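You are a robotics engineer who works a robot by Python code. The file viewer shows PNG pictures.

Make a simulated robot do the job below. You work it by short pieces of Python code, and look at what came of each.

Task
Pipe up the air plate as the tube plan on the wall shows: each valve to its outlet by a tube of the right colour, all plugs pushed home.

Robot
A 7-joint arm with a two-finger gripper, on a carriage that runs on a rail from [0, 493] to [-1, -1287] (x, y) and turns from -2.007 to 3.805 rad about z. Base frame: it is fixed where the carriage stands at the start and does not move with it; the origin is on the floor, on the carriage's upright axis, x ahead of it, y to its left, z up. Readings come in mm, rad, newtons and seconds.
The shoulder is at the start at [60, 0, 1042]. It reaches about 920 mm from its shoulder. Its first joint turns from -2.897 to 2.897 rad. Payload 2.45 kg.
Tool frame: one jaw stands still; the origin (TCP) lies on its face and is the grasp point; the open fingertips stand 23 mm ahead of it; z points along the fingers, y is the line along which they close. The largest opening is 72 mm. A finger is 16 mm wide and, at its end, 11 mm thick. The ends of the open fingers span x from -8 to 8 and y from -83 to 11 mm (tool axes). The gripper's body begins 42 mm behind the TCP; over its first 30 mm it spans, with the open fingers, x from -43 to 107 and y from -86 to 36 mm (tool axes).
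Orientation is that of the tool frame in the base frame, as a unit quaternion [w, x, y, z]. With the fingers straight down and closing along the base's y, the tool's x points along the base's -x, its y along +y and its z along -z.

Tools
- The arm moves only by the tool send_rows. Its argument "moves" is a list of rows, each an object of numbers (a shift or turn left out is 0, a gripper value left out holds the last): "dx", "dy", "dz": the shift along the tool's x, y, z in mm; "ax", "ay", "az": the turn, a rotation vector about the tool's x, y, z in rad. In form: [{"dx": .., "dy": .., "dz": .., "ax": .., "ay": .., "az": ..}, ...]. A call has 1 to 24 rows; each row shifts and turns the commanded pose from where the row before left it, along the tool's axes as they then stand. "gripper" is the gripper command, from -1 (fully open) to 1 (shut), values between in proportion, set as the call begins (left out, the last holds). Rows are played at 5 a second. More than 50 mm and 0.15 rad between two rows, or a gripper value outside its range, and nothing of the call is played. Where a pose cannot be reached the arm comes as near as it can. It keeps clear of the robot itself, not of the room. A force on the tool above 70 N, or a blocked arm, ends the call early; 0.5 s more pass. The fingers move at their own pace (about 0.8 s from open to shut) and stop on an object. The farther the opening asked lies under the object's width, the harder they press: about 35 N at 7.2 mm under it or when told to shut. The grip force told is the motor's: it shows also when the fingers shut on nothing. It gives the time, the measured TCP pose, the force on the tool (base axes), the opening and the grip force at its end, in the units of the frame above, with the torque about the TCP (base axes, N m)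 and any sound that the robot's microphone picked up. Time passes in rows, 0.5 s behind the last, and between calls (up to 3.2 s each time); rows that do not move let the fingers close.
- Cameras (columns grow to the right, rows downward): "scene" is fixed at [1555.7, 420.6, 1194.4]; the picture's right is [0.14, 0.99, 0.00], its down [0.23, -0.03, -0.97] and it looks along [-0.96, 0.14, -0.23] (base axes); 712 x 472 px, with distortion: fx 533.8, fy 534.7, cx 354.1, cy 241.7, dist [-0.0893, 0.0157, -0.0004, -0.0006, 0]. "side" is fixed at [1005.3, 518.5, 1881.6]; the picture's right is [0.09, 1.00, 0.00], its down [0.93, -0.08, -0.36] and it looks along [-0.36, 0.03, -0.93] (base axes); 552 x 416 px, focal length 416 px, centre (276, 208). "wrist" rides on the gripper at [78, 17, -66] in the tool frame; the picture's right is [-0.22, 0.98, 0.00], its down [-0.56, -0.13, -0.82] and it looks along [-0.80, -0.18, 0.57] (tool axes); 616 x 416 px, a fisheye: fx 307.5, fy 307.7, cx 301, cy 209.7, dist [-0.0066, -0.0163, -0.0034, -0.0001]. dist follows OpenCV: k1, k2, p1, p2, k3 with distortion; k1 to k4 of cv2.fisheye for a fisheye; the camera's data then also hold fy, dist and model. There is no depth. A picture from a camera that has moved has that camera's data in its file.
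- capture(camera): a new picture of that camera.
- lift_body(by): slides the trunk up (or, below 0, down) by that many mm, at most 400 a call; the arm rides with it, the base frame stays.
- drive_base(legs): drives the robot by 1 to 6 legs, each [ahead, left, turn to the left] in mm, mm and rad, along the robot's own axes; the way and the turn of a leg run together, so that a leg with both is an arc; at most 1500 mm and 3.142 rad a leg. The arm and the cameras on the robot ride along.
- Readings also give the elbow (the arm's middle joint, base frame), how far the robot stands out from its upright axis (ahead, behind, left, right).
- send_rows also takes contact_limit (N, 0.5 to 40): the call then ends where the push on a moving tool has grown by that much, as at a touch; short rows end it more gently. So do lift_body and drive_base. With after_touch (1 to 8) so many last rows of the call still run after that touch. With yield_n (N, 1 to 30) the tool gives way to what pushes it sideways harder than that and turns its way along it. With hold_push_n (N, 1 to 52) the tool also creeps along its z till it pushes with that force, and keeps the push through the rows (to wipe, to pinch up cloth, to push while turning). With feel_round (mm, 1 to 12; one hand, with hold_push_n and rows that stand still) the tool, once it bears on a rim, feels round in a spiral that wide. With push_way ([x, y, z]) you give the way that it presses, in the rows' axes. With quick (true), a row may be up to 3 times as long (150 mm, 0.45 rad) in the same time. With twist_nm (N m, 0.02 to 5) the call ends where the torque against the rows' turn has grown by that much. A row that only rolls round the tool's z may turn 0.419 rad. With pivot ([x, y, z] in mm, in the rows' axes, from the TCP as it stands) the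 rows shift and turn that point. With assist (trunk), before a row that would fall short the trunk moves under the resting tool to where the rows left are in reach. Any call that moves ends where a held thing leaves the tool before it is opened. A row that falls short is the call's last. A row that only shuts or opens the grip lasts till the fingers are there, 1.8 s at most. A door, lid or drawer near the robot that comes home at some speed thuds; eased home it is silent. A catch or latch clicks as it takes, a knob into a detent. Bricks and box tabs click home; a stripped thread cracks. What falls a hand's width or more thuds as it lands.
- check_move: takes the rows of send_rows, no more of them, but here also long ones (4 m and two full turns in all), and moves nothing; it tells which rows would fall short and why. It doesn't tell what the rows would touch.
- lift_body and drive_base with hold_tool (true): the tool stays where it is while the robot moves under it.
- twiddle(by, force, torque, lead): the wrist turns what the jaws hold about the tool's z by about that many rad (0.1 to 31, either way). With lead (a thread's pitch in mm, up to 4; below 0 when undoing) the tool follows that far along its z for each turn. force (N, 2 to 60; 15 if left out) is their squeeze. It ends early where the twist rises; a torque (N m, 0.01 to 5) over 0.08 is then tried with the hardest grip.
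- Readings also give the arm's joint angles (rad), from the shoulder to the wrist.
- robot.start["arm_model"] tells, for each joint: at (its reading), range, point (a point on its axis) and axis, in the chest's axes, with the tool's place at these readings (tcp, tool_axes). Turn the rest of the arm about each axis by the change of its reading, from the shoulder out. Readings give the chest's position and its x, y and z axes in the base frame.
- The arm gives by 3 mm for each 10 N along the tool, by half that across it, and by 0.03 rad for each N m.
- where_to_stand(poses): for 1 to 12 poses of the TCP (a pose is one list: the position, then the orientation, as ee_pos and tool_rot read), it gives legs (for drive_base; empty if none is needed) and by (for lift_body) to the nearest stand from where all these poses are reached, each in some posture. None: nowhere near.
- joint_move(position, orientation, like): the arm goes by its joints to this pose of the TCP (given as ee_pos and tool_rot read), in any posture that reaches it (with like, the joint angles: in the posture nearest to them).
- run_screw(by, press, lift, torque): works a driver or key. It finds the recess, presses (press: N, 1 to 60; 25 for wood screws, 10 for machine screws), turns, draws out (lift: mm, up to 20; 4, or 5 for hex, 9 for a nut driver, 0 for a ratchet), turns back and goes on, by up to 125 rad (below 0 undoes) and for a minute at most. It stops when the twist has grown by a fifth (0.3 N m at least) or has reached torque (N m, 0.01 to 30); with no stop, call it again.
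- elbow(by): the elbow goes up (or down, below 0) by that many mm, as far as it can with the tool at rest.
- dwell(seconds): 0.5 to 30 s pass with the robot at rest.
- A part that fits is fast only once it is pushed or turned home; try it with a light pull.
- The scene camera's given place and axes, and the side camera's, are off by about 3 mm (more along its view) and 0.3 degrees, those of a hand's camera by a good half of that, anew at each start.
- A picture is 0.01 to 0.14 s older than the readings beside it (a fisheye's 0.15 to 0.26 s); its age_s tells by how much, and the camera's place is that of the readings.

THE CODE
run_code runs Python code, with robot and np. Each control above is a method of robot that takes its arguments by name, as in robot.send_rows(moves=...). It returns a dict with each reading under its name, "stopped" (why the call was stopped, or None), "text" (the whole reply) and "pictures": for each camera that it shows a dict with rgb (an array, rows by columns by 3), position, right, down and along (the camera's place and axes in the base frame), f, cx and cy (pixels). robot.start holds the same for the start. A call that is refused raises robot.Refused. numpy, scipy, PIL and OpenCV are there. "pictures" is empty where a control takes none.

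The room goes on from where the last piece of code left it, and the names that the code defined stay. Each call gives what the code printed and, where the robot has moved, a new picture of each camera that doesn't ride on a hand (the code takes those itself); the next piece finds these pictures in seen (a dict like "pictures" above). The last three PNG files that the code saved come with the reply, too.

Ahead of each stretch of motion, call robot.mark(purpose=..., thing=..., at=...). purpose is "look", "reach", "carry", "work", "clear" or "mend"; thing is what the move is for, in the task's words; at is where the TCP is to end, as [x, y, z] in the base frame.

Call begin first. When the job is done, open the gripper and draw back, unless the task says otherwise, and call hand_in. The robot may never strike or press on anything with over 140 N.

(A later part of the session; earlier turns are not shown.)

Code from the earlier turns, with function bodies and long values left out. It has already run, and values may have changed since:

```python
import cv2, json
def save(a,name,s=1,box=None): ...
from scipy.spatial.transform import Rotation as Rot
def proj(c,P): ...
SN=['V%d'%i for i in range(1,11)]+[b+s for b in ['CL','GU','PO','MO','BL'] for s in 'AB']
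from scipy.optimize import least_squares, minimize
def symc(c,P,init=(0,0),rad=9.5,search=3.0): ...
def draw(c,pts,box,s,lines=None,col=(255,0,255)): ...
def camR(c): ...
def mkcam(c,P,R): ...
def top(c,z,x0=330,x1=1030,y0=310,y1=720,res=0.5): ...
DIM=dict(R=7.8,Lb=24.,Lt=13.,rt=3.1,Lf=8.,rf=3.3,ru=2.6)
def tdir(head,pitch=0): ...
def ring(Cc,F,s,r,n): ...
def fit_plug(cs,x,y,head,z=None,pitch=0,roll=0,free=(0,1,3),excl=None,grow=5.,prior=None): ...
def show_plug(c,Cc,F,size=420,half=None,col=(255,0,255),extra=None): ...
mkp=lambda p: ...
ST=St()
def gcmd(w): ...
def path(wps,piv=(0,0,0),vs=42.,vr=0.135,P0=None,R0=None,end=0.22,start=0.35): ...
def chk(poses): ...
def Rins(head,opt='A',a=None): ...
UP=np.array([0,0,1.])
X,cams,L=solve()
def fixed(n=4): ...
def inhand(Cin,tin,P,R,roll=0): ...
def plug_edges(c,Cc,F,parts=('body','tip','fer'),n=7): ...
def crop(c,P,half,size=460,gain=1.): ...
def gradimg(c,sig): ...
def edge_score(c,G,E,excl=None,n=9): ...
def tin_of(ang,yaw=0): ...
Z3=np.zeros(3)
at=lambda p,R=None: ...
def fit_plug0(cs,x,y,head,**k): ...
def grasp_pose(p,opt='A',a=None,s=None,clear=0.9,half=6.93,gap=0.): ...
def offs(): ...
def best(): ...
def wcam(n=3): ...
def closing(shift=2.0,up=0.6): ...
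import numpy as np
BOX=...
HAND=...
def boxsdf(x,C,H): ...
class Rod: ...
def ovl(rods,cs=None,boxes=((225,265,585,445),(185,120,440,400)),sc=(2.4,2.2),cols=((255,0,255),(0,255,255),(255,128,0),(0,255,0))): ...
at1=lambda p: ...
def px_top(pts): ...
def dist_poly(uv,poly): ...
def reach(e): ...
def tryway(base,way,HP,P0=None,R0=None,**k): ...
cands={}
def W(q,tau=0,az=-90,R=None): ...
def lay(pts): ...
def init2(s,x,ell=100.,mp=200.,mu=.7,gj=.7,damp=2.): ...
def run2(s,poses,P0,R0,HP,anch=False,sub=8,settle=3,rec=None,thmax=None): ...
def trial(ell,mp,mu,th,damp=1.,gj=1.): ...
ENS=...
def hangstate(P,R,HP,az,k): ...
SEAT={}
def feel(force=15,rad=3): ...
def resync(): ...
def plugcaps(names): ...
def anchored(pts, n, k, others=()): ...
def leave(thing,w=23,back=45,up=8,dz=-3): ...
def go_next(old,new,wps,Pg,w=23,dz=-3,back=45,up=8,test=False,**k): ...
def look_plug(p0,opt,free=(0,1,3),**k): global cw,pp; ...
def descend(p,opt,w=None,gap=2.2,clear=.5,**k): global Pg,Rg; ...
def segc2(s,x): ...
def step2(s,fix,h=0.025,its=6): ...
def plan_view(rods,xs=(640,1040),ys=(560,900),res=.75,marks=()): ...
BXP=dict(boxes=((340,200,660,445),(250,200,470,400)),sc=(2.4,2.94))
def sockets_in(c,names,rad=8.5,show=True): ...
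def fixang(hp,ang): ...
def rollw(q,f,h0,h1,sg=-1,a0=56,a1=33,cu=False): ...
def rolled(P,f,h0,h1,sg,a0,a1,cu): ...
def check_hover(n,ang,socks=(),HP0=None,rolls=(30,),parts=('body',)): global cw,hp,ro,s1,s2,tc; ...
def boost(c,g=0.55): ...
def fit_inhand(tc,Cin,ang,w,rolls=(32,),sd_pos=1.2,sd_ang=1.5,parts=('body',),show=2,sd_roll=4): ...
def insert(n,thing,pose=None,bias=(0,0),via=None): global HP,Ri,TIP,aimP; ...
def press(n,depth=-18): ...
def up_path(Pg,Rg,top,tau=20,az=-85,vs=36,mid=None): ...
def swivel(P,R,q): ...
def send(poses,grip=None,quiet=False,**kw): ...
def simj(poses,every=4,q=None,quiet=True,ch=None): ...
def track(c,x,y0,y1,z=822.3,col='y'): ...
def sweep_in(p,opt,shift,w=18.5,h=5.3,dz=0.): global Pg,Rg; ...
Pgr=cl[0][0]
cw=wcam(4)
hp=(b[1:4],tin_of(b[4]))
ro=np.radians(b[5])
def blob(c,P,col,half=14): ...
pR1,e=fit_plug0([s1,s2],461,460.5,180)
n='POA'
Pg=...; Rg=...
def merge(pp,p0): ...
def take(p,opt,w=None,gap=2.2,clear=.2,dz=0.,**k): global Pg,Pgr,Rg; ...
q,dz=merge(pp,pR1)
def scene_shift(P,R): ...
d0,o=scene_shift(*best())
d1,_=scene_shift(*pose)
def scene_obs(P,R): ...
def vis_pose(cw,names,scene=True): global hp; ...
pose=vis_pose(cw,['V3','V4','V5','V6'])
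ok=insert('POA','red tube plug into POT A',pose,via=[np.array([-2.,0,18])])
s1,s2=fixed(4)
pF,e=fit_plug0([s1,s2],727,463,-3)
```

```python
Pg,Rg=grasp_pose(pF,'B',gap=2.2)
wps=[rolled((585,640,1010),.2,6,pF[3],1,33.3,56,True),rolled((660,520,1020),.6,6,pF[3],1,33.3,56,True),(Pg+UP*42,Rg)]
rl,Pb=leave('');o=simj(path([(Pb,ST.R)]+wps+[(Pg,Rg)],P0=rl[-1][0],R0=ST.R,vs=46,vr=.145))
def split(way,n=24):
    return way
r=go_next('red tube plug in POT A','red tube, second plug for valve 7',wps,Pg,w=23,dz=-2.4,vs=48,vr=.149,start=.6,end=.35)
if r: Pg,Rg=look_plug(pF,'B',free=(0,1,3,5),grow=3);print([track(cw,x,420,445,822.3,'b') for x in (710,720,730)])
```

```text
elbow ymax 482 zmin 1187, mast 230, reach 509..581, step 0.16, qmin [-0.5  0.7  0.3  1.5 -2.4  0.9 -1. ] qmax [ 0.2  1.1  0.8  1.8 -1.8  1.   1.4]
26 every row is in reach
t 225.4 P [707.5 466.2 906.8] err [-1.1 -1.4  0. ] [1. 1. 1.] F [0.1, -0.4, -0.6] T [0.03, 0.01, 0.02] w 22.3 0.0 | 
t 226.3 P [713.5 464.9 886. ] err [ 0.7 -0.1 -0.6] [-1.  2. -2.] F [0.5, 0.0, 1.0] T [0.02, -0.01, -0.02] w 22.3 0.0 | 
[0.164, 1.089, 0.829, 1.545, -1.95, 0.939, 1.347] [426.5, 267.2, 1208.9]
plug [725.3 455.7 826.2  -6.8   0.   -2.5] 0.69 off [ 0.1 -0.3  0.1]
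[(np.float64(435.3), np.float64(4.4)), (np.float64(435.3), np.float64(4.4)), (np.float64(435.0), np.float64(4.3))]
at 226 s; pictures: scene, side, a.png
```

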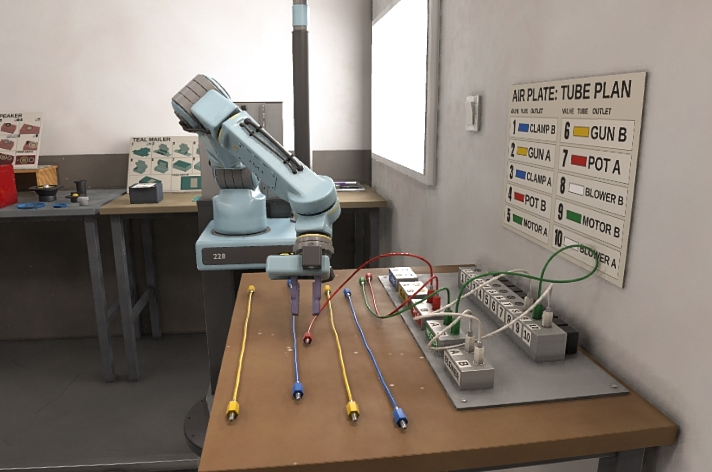

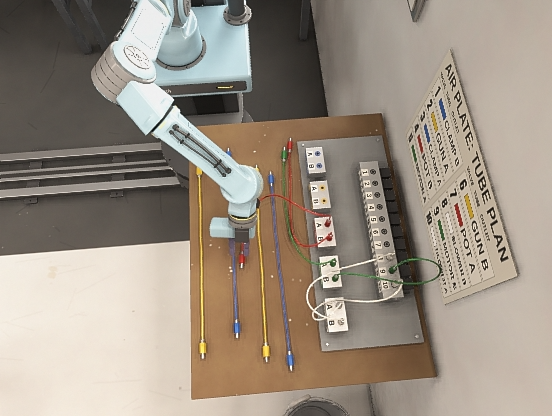

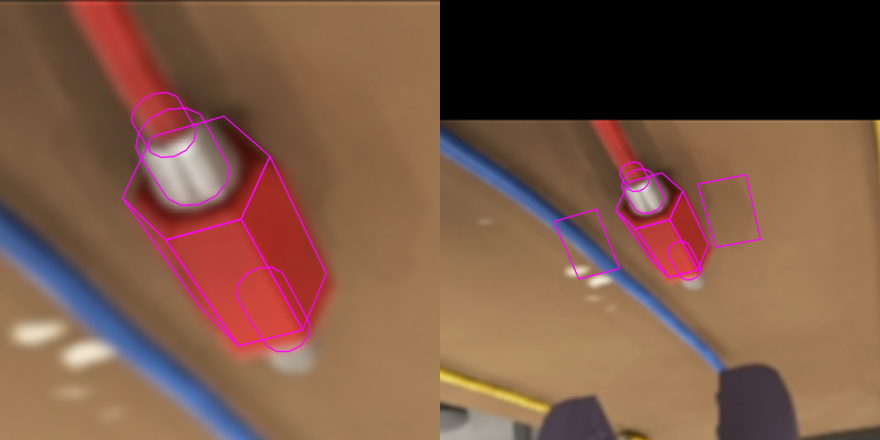

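```python
import inspect
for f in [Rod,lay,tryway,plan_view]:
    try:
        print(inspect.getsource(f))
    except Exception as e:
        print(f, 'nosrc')
print(ENS, BXP)
s1,s2=fixed(4);cw=wcam(2)
save(ovl([],**BXP),'a.png');save(top(s2,826),'b.png');save(cv2.resize(cw['rgb'],None,fx=1.6,fy=1.6,interpolation=cv2.INTER_CUBIC),'c.png')
```

```text
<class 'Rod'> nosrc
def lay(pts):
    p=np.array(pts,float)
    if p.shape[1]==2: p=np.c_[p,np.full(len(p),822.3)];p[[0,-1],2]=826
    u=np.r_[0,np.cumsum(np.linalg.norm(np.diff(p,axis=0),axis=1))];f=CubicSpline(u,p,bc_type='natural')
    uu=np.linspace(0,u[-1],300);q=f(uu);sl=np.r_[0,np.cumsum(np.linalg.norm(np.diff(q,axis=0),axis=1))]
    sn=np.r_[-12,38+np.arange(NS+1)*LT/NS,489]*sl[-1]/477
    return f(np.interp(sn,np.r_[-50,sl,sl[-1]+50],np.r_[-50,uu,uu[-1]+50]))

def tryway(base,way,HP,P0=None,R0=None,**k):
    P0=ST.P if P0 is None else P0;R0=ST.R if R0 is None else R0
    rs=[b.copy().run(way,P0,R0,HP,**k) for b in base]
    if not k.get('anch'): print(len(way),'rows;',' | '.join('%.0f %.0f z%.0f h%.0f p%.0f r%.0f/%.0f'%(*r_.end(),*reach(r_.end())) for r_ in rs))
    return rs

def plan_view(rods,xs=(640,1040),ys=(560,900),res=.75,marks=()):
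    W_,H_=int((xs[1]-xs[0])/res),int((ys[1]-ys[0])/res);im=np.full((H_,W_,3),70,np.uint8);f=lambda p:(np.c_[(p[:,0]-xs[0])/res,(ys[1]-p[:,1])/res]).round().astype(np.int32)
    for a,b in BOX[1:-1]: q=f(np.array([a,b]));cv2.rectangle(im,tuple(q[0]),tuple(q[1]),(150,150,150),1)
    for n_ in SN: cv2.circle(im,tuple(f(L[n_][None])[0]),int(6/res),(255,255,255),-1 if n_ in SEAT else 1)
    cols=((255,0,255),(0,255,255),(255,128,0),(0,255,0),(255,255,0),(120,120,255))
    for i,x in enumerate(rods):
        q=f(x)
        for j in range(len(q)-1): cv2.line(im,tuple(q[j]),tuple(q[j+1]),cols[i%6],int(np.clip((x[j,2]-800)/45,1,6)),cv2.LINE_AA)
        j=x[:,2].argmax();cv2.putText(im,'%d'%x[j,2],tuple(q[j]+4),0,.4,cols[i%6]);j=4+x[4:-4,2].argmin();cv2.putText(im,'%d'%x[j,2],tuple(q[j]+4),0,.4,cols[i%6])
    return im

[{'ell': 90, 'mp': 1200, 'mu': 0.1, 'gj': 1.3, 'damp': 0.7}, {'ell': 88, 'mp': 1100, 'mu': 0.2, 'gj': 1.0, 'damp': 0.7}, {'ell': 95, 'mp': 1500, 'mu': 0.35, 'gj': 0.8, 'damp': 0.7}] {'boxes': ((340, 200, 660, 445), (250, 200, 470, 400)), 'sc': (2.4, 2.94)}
at 226 s; pictures: a.png, b.png, c.png
```

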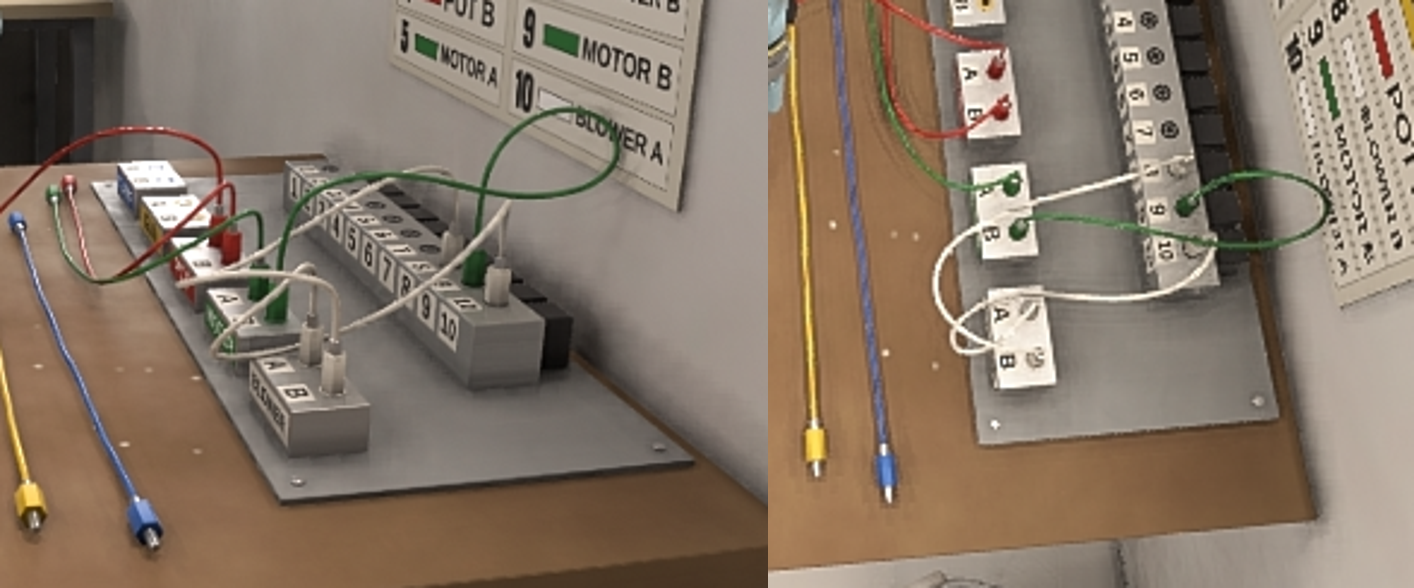

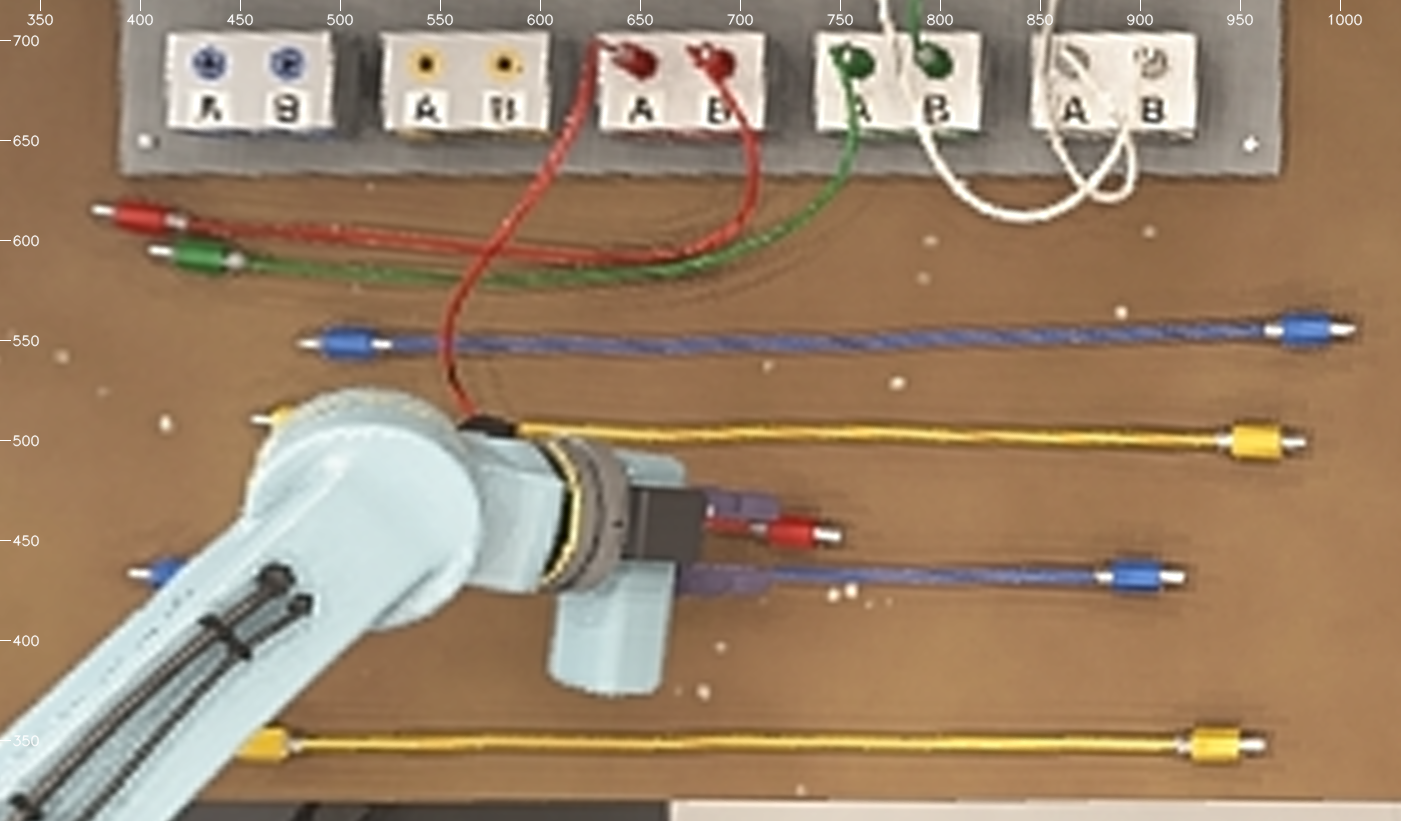

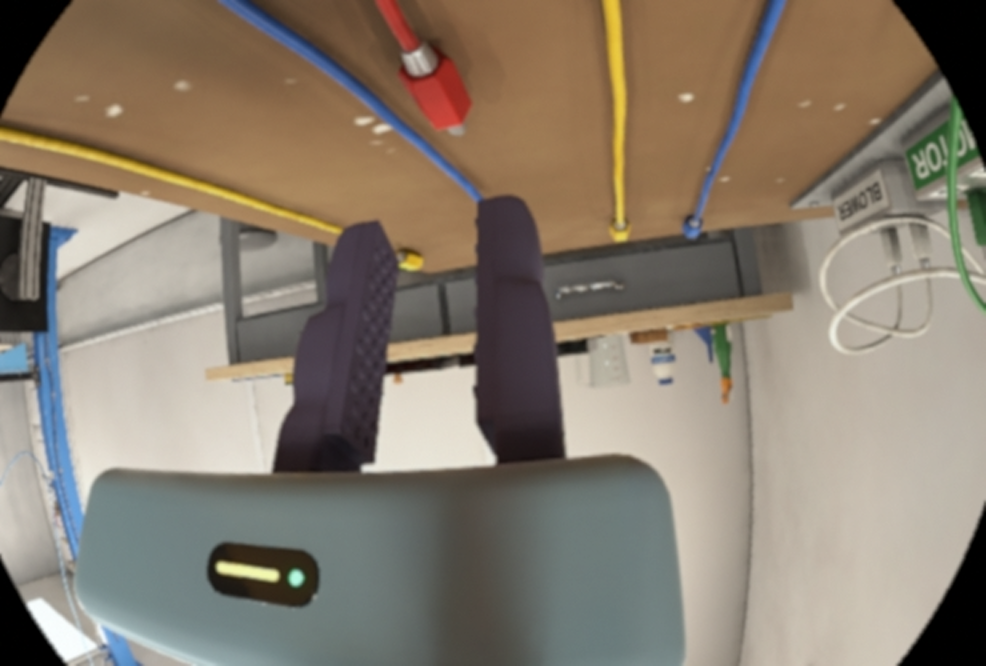

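```python
Pg,Rg=look_plug(pp,'B',free=(0,1,3,5),grow=5)
print(pp,pF,ST.P,best()[0])
print([track(cw,x,425,445,col='b') for x in (700,715,730,745)],[track(s2,x,425,445,col='b') for x in (730,745,760)])
```

```text
plug [725.3 455.8 826.2  -6.9   0.   -2.6] 0.61 off [ 0.1 -0.3  0.1]
[725.3 455.8 826.2  -6.9   0.   -2.6] [724.1 454.5 826.2  -6.7   0.    0. ] [712.8 465.  886.6] [712.8 464.8 886.7]
[(np.float64(435.3), np.float64(4.6)), (np.float64(435.3), np.float64(4.4)), (np.float64(435.0), np.float64(4.3)), (np.float64(434.1), np.float64(4.2))] [(np.float64(433.2), np.float64(5.8)), (np.float64(432.4), np.float64(5.9)), (np.float64(432.1), np.float64(5.8))]
at 226 s; pictures: a.png
```

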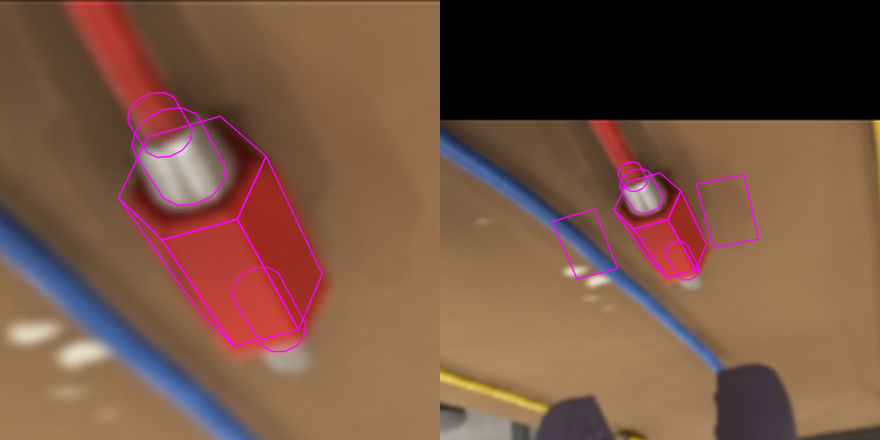

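```python
q=pp.copy();q[:3]+=tdir(q[3])*0.3
robot.mark(purpose='reach',thing='red tube (loose plug)',at=[float(v) for v in grasp_pose(q,'B',gap=2.2)[0]])
sweep_in(q,'B',5.0,dz=0.)
print(ST.r['wrist_force'],ST.r['gripper_width'])
```

```text
t 229.6 P [715.3 471.5 844.1] err [-0.2  0.1  0. ] [-1.  2.  0.] F [0.3, 0.2, 1.1] T [-0.03, -0.03, -0.02] w 18.4 0.1 | stopped in row 7: the force on the tool changed by as much as was asked; the commanded pose now lies on the row's line, as far along as the tool got
corner z 820.3784880198127 shifted 5.0000000000000195
[0.3, 0.2, 1.1] 18.4
at 230 s; pictures: scene, side, a.png
```

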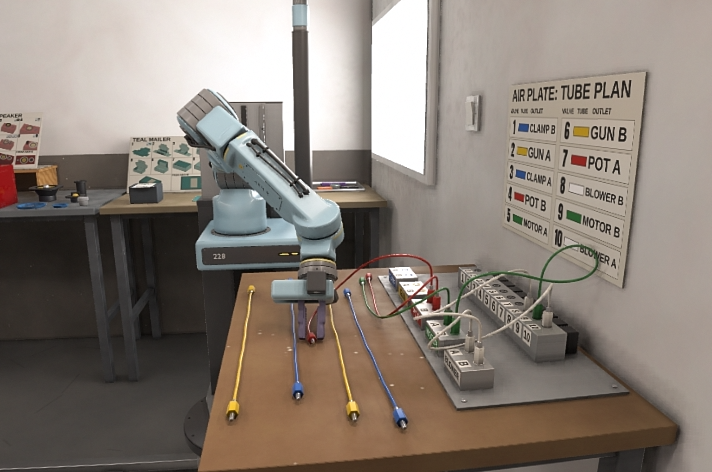

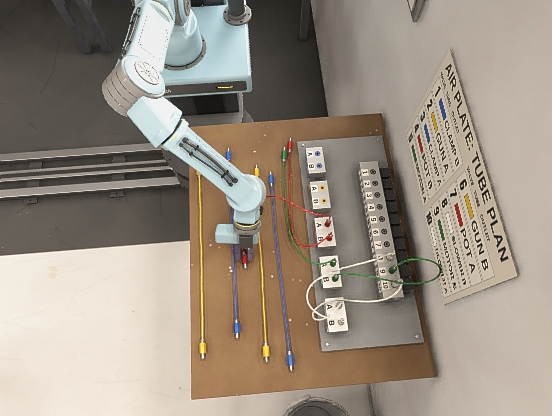

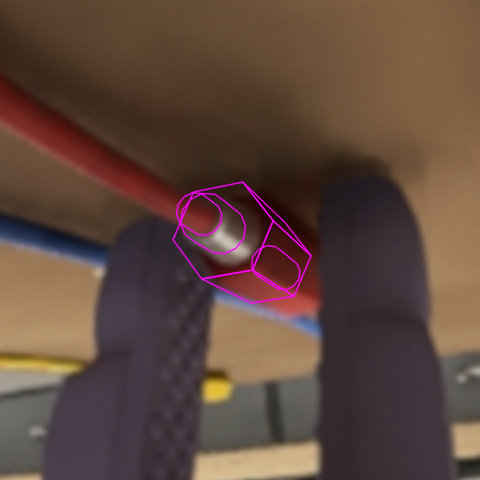

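```python
cw=wcam(3);P,R=best()
s1,s2=fixed(4)
c0=P+R@np.array([0,-9.,21.5])
print(c0)
a=[]
for d in ((0,0),(3,0),(3,2),(5,2)):
    p_=np.array([q[0]+d[0],458.5+d[1],826.2,q[3],0,0]);a.append(show_plug(cw,*mkp(p_),350,70));print(R.T@(p_[:3]-P))
b=[crop(s1,c0,20,350)[0],crop(s2,c0,20,350)[0],show_plug(s1,*mkp(p_),350,20),show_plug(s2,*mkp(p_),350,20)]
save(np.vstack([np.hstack(a),np.hstack(b)]),'a.png')
```

```text
[725.7 460.7 826.1]
[ -0.2 -11.2  21.5]
[ -2.6 -10.8  23.1]
[-2.4 -8.9 23. ]
[-4.1 -8.6 24.1]
at 230 s; pictures: a.png
```

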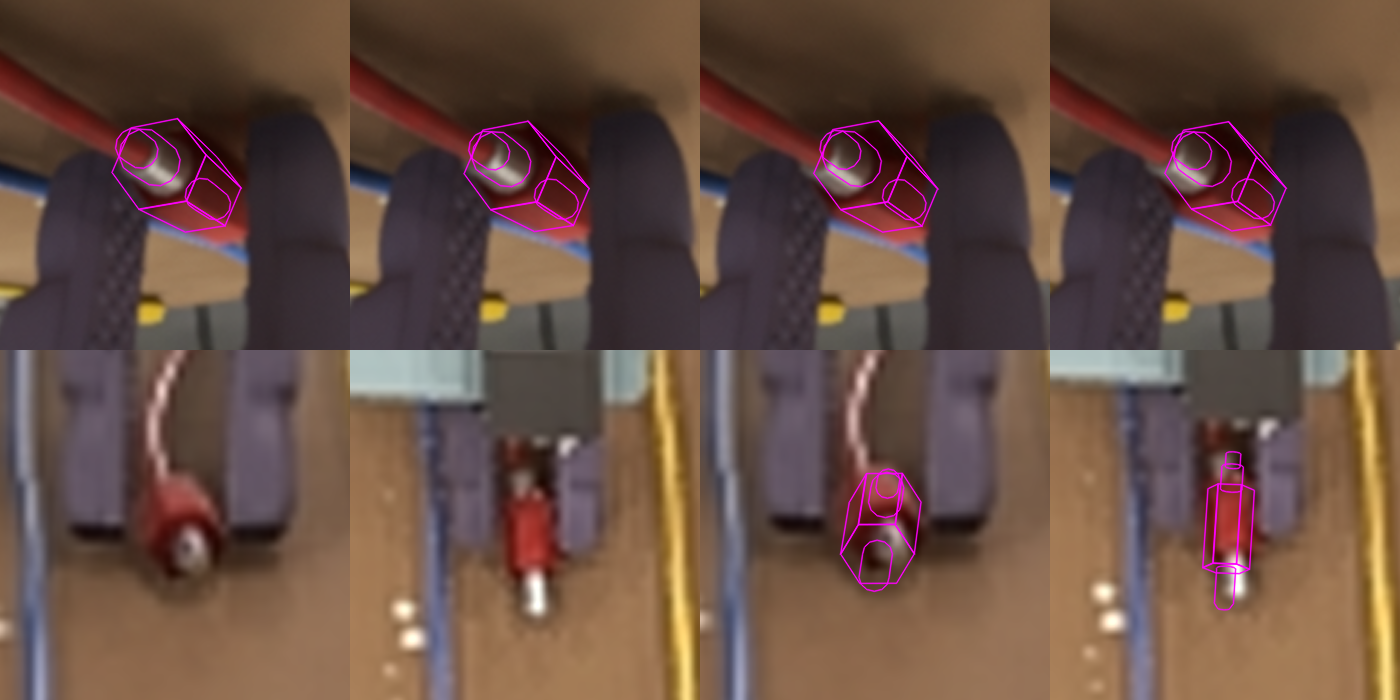

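```python
p2,e=fit_plug([s1,s2],728,460,5,z=826.2,free=(0,1,3),grow=3);print(p2,e)
p3,e=fit_plug([cw],728,460,5,z=826.2,free=(0,1,3),grow=2);print(p3,e)
print(R.T@(p2[:3]-P),R.T@(p3[:3]-P))
save(np.hstack([show_plug(s1,*mkp(p2),350,20),show_plug(s2,*mkp(p2),350,20),show_plug(cw,*mkp(p2),350,70),show_plug(cw,*mkp(p3),350,70)]),'a.png')
```

```text
[726.8 460.8 826.2   4.    0.    0. ] 2.6395205852086843
[731.4 458.9 826.2   1.4   0.    0. ] 1.288855726358155
[-0.9 -8.8 22. ] [ -4.9 -10.1  24.7]
at 230 s; pictures: a.png
```

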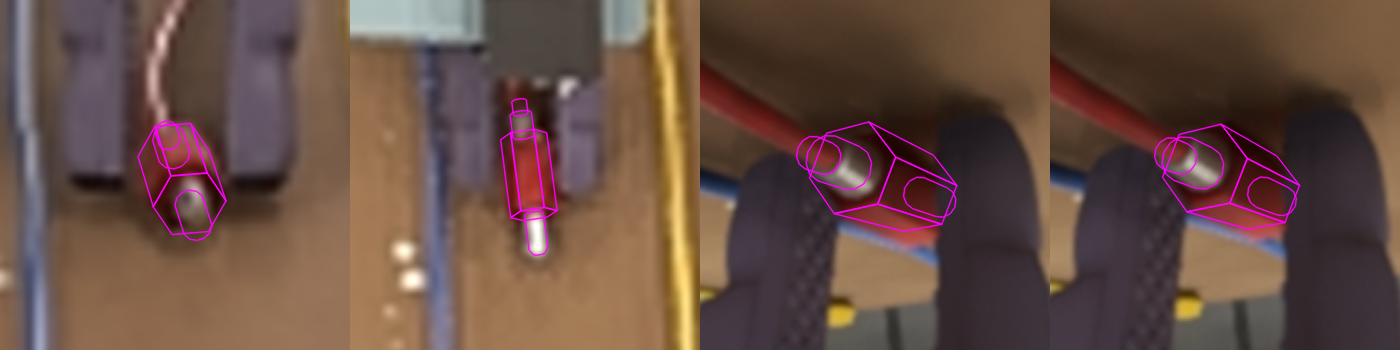

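```python
cl=closing(shift=0.8,up=0.5);cl=[(p+tdir(q[3])*1.5,R_) for p,R_ in cl];Pgr=cl[0][0]
r=send(cl,grip=1.0)
cw=wcam(2);P,R=best();s1,s2=fixed(3)
HP=(np.array([0.2,-6.6,21.6]),tin_of(-56.7));TIP=HP[0]+24*HP[1]
save(np.hstack([show_plug(cw,*inhand(*HP,P,R,np.radians(30)),440,80),show_plug(s1,*inhand(*HP,P,R,np.radians(30)),440,22),show_plug(s2,*inhand(*HP,P,R,np.radians(30)),440,22)]),'a.png')
print(r['joint angles'])
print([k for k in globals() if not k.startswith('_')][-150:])
```

```text
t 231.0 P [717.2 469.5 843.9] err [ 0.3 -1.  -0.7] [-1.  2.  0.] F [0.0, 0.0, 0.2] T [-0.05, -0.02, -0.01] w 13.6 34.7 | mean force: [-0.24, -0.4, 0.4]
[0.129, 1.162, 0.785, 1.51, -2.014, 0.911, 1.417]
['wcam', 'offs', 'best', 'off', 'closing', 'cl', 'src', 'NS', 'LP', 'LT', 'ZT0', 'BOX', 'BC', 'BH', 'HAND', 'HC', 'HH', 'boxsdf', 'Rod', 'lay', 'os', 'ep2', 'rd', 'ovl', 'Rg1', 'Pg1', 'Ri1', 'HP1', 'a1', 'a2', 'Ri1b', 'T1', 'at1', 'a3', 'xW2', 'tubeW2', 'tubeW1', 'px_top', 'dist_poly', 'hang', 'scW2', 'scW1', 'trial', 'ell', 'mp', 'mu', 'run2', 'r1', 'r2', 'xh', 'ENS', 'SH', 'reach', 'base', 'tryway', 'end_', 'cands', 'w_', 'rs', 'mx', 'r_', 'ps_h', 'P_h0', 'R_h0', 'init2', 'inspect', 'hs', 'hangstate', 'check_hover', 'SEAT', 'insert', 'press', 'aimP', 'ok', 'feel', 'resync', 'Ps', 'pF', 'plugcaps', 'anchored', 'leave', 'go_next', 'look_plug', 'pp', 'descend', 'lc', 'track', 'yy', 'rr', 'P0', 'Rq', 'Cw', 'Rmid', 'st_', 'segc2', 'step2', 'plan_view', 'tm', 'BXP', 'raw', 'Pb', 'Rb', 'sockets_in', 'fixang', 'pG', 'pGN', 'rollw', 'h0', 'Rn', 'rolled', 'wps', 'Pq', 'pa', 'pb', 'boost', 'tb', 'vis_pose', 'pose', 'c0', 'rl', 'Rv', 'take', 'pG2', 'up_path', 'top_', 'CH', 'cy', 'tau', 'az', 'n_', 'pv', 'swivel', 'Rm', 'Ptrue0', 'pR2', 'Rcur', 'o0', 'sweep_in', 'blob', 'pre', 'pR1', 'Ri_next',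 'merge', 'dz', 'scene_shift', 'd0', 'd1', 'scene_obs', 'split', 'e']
at 231 s; pictures: scene, side, a.png
```

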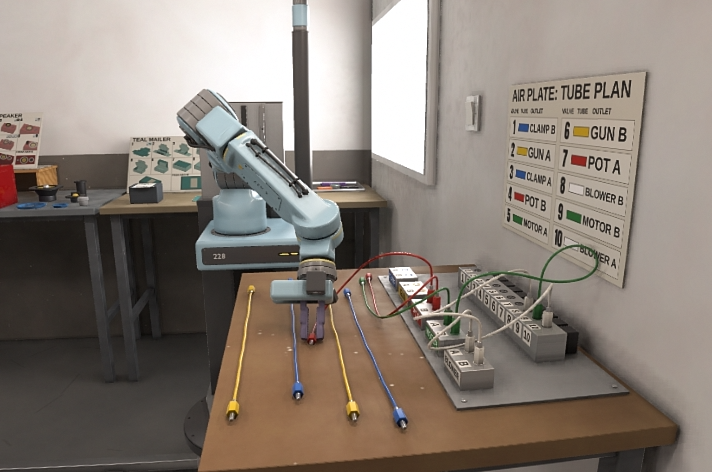

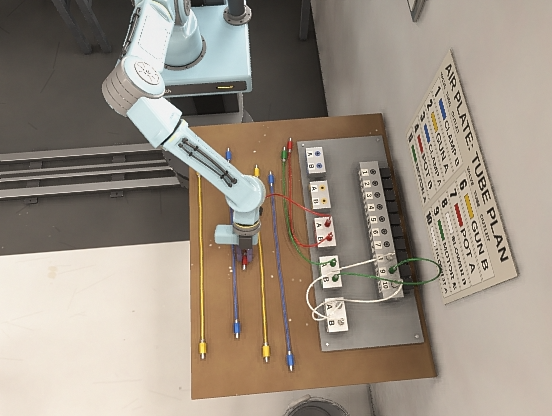

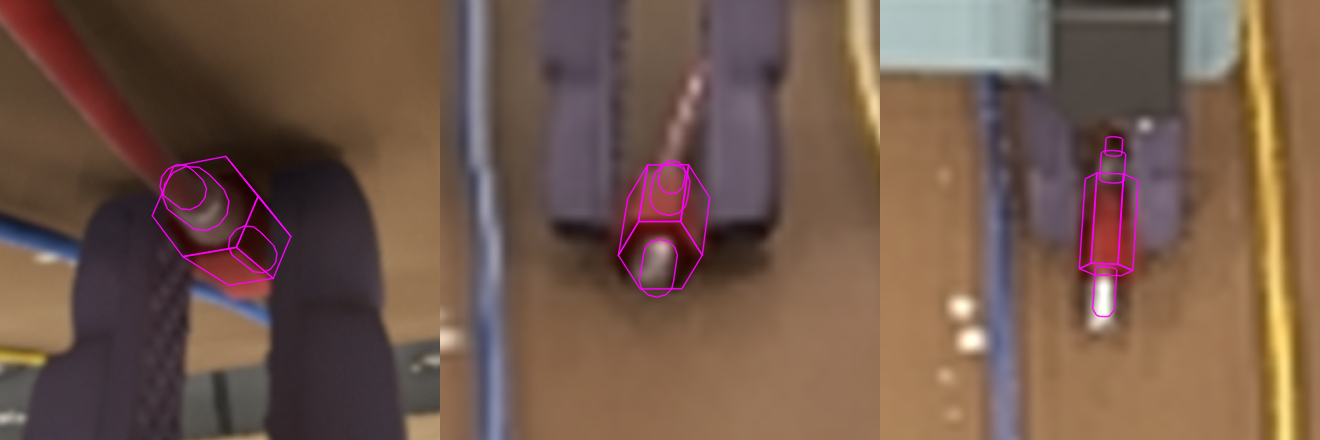

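```python
P,R=best();c=P+R@HP[0];t=R@HP[1]
pts=[c,c-t*50+[0,0,-2],(622,482,825),(582,512,850),(582,548,892),(615,592,935),(650,645,945)]
base=[anchored(pts,'POA',k,others=['POB','MOA','MOB','V8','V9']) for k in ENS]
save(ovl([b.x for b in base],boxes=((280,220,520,400),(200,160,380,300)),sc=(3,3.8)),'a.png')
print([b.th for b in base])
```

```text
[0.0, 0.0, 0.0]
at 231 s; pictures: a.png
```

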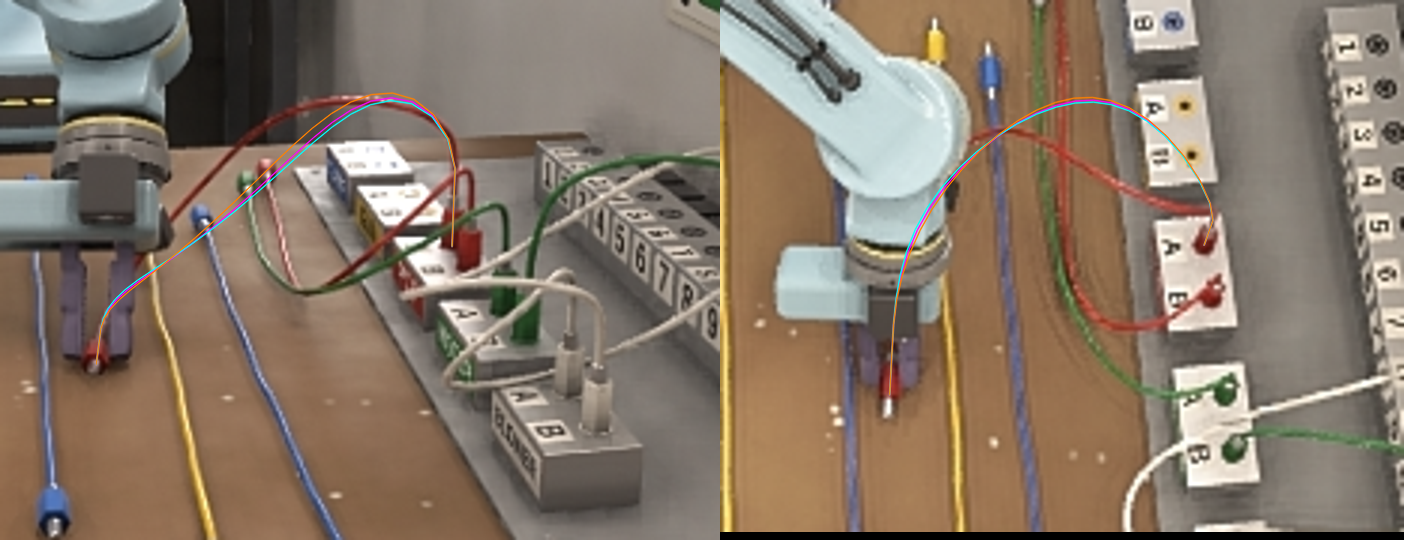

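```python
Ri=Rins(22,'B',56.7);h0=-6.9;h1=22
hov=W(L['V7']+[-5,-1,48])
def mk(qs,fs): return path([(Pgr+UP*35,Rg)]+[rollw(q_,f_,h0,h1,a1=33.3) for q_,f_ in zip(qs,fs)]+[hov],vs=44,vr=.148,end=.15)
cands={'a':mk([(735,490,940),(740,570,1040),(745,680,1080),(730,790,1020)],[.2,.5,.82,1]),
'b':mk([(740,490,950),(760,560,1070),(765,680,1130),(735,795,1050)],[.2,.5,.85,1]),
'c':mk([(725,490,950),(715,570,1080),(715,700,1160),(722,805,1070)],[.2,.5,.85,1])}
ims=[]
import time
for k_,w_ in cands.items():
    t0=time.time();print(k_,len(w_),chk(w_));simj(w_)
    ext=w_+path([W(L['V7']+[0,0,-12])],P0=hov[0],R0=hov[1],vs=20)
    rs=tryway(base,ext,HP,anch=True)
    ims.append(plan_view([r_.x for r_ in rs],xs=(500,900),ys=(520,900),res=.85));print(time.time()-t0,[round(r_.th,1) for r_ in rs])
save(np.hstack(ims),'a.png')
```

```text
a 30 every row is in reach
elbow ymax 501 zmin 1163, mast 236, reach 582..682, step 0.16, qmin [-0.5  0.8  0.6  1.  -2.   0.7 -2. ] qmax [ 0.2  1.2  0.8  1.5 -1.7  0.9  1.4]
10.217268705368042 [np.float64(1.9), np.float64(2.0), np.float64(2.1)]
b 31 every row is in reach
elbow ymax 496 zmin 1159, mast 237, reach 585..682, step 0.17, qmin [-0.5  0.9  0.7  1.  -2.   0.7 -2.1] qmax [ 0.2  1.2  0.9  1.5 -1.6  0.9  1.4]
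12.153054237365723 [np.float64(1.9), np.float64(2.0), np.float64(2.1)]
c 31 every row is in reach
elbow ymax 497 zmin 1159, mast 237, reach 575..682, step 0.17, qmin [-0.5  0.8  0.7  1.  -2.   0.7 -2.2] qmax [ 0.2  1.2  0.9  1.6 -1.6  0.9  1.4]
11.8250732421875 [np.float64(1.9), np.float64(2.0), np.float64(2.1)]
at 231 s; pictures: scene, side, a.png
```

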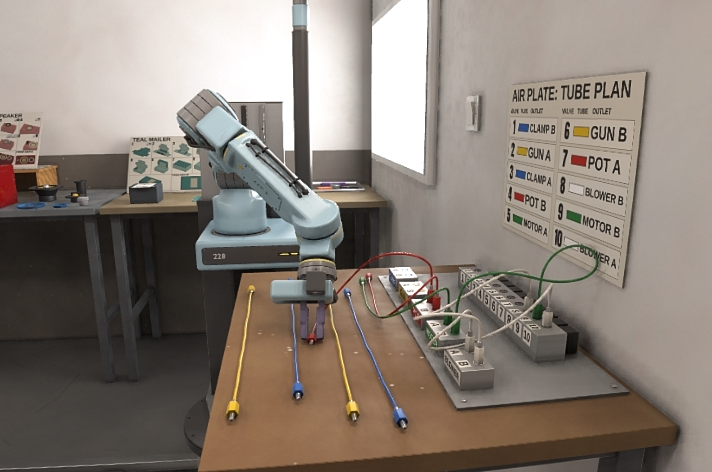

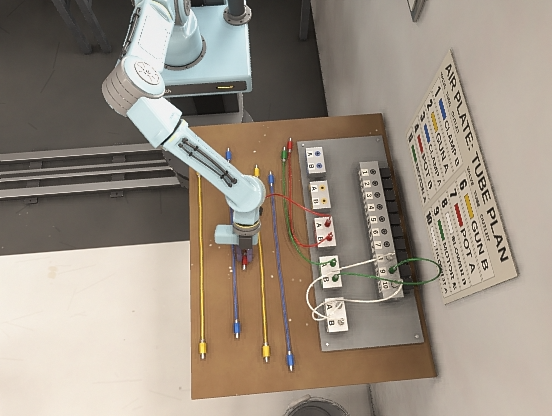

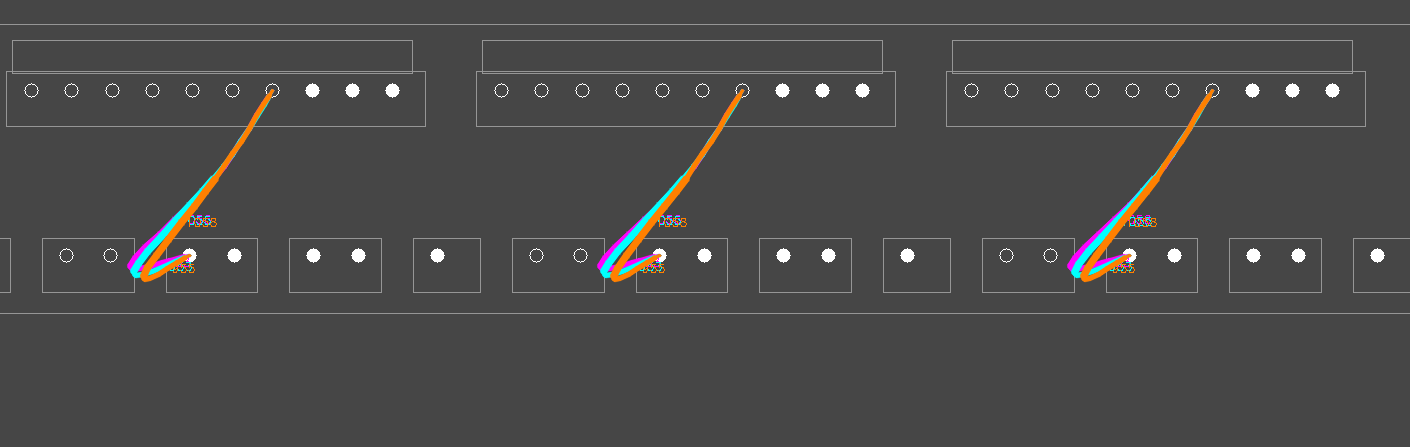

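```python
def handlines(P,R):
    out=[]
    for c_,h_ in HAND:
        c_=np.array(c_,float);h_=np.array(h_,float)
        cs=np.array([[i,j,k] for i in(-1,1) for j in(-1,1) for k in(-1,1)])*h_+c_
        out.append(P+cs@R.T)
    return out
def views(xs,hand=None,res=1.3,X=(450,900),Y=(420,900),Z=(810,1230)):
    cols=((255,0,255),(0,255,255),(255,128,0),(0,255,0),(255,255,0),(120,120,255));o=[]
    for (i,j,A,B) in ((0,1,X,Y),(1,2,Y,Z),(0,2,X,Z)):
        im=np.full((int((B[1]-B[0])/res),int((A[1]-A[0])/res),3),70,np.uint8);f=lambda p:np.c_[(p[:,i]-A[0])/res,(B[1]-p[:,j])/res].round().astype(np.int32)
        for a,b in BOX[1:-1]: q_=f(np.array([a,b],float));cv2.rectangle(im,tuple(q_[0]),tuple(q_[1]),(150,150,150),1)
        if i==0 and j==1:
            for n_ in SN: cv2.circle(im,tuple(f(L[n_][None])[0]),3,(255,255,255),-1 if n_ in SEAT else 1)
        if hand is not None:
            for cs in handlines(*hand): cv2.polylines(im,[cv2.convexHull(f(cs))],True,(200,230,230),1)
        for k,x in enumerate(xs): cv2.polylines(im,[f(x)],False,cols[k%6],2,cv2.LINE_AA)
        o.append(im)
    return o
def film(base,way,idx,P0=None,R0=None,res=2.0,**k):
    P0=ST.P if P0 is None else P0;R0=ST.R if R0 is None else R0
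    recs=[];rs=[]
    for b in base:
        rec=[];rs.append(b.copy().run(way,P0,R0,HP,rec=rec,**k));recs.append(rec)
    cols=[]
    for i in idx:
        o=views([rec[i] for rec in recs],way[min(i,len(way)-1)] if i>=0 else way[-1],res=res);W_=max(a.shape[1] for a in o)+3
        cols.append(np.vstack([np.pad(a,((0,3),(0,W_-a.shape[1]),(0,0))) for a in o]))
    return rs,np.hstack(cols)
w_=cands['a'];ext=w_+path([W(L['V7']+[0,0,-12])],P0=hov[0],R0=hov[1],vs=20)
rs,im=film(base,ext,[8,13,17,21,25,-1],anch=True);save(im,'a.png')
```

```text
at 231 s; pictures: a.png
```

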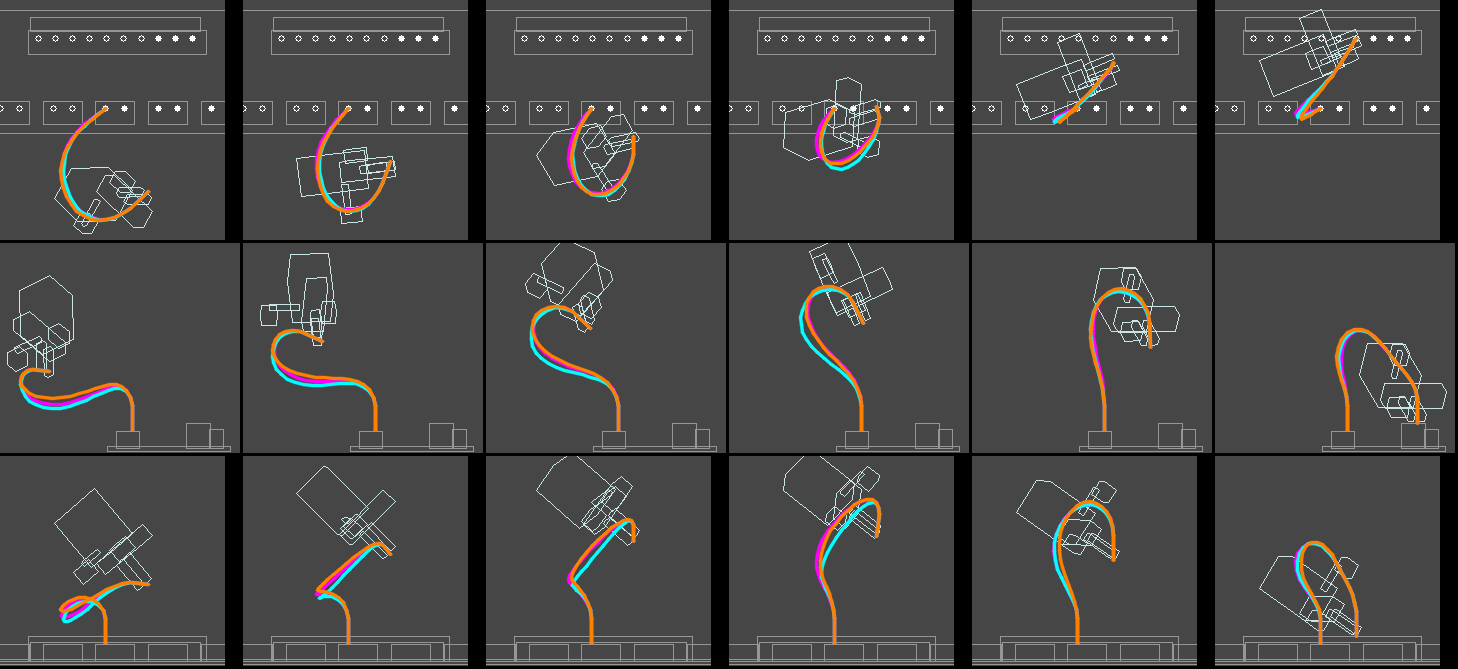

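```python
w1=path([(Pgr+UP*30,Rg),rollw((735,490,935),.2,h0,h1,a1=33.3),rollw((745,575,1040),.52,h0,h1,a1=33.3),rollw((750,715,1075),.9,h0,h1,a1=33.3)],vs=44,vr=.148,end=.3)
w2=path([rollw((732,795,1020),1,h0,h1,a1=33.3),W(L['V7']+[-8,-4,85])],P0=w1[-1][0],R0=w1[-1][1],vs=40,vr=.14,end=.15)
print(len(w1),len(w2),chk(w1+w2));simj(w1+w2)
assert len(w1)<=24
robot.mark(purpose='carry',thing='red tube (plug to valve 7)',at=[float(v) for v in hov[0]])
send(w1,quiet=True);r=send(w2);print(r['joint angles'],r['elbow'])
cw=wcam(2);s1,s2=fixed(3);save(ovl([],**BXP),'a.png');save(cv2.resize(draw(cw,[L[k] for k in SN if (L[k]-cw['position'])@cw['along']>0],(0,0,616,416),1),None,fx=1.6,fy=1.6),'b.png')
```

```text
25 7 every row is in reach
elbow ymax 494 zmin 1186, mast 236, reach 581..680, step 0.16, qmin [-0.5  0.9  0.6  1.  -2.   0.7 -2. ] qmax [ 0.1  1.1  0.8  1.5 -1.7  0.9  1.4]
Traceback (most recent call last):
  File "code113", line 5, in <module>
    assert len(w1)<=24
           ^^^^^^^^^^^
AssertionError
at 231 s; pictures: scene, side
```

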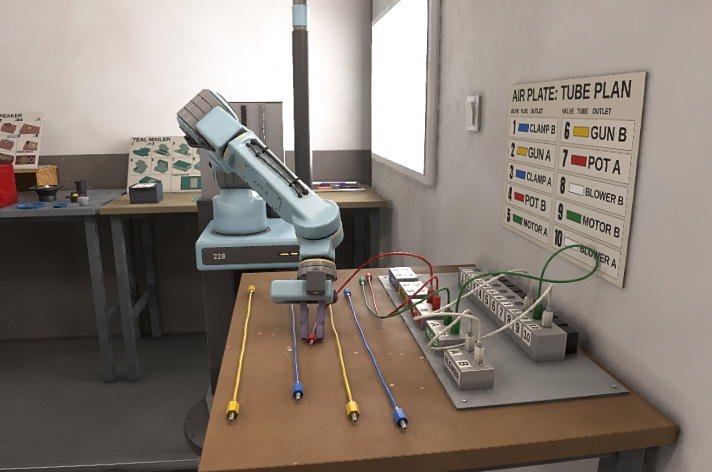

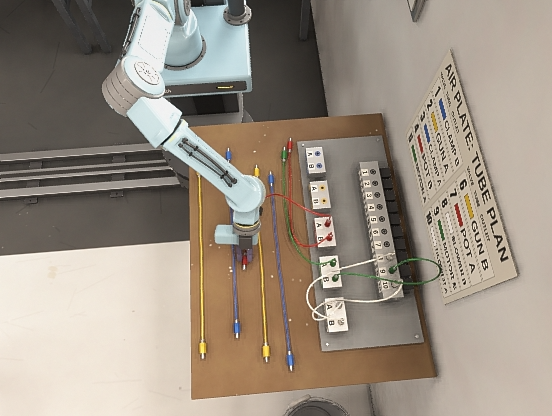

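```python
w1=path([(Pgr+UP*30,Rg),rollw((735,490,935),.2,h0,h1,a1=33.3),rollw((745,575,1040),.52,h0,h1,a1=33.3),rollw((750,700,1075),.86,h0,h1,a1=33.3)],vs=44,vr=.148,end=.3)
w2=path([rollw((732,795,1020),1,h0,h1,a1=33.3),W(L['V7']+[-8,-4,75])],P0=w1[-1][0],R0=w1[-1][1],vs=40,vr=.14,end=.15)
print(len(w1),len(w2),chk(w1+w2))
assert len(w1)<=24
robot.mark(purpose='carry',thing='red tube (plug to valve 7)',at=[float(v) for v in hov[0]])
send(w1,quiet=True);r=send(w2);print(r['joint angles'],r['elbow'])
cw=wcam(2);s1,s2=fixed(3);save(ovl([],**BXP),'a.png');save(cv2.resize(draw(cw,[L[k] for k in SN if (L[k]-cw['position'])@cw['along']>0],(0,0,616,416),1),None,fx=1.6,fy=1.6),'b.png')
```

```text
24 8 every row is in reach
t 238.3 P [708.6 805.8 980.8] err [-0.  -0.9 -0.2] [ 2. -0.  3.] F [-0.2, 0.2, -1.1] T [-0.01, -0.01, 0.0] w 13.6 35.4 | 
[-0.482, 1.136, 0.6, 1.012, -1.922, 0.672, -1.843] [389.6, 492.6, 1183.4]
at 239 s; pictures: scene, side, a.png, b.png
```

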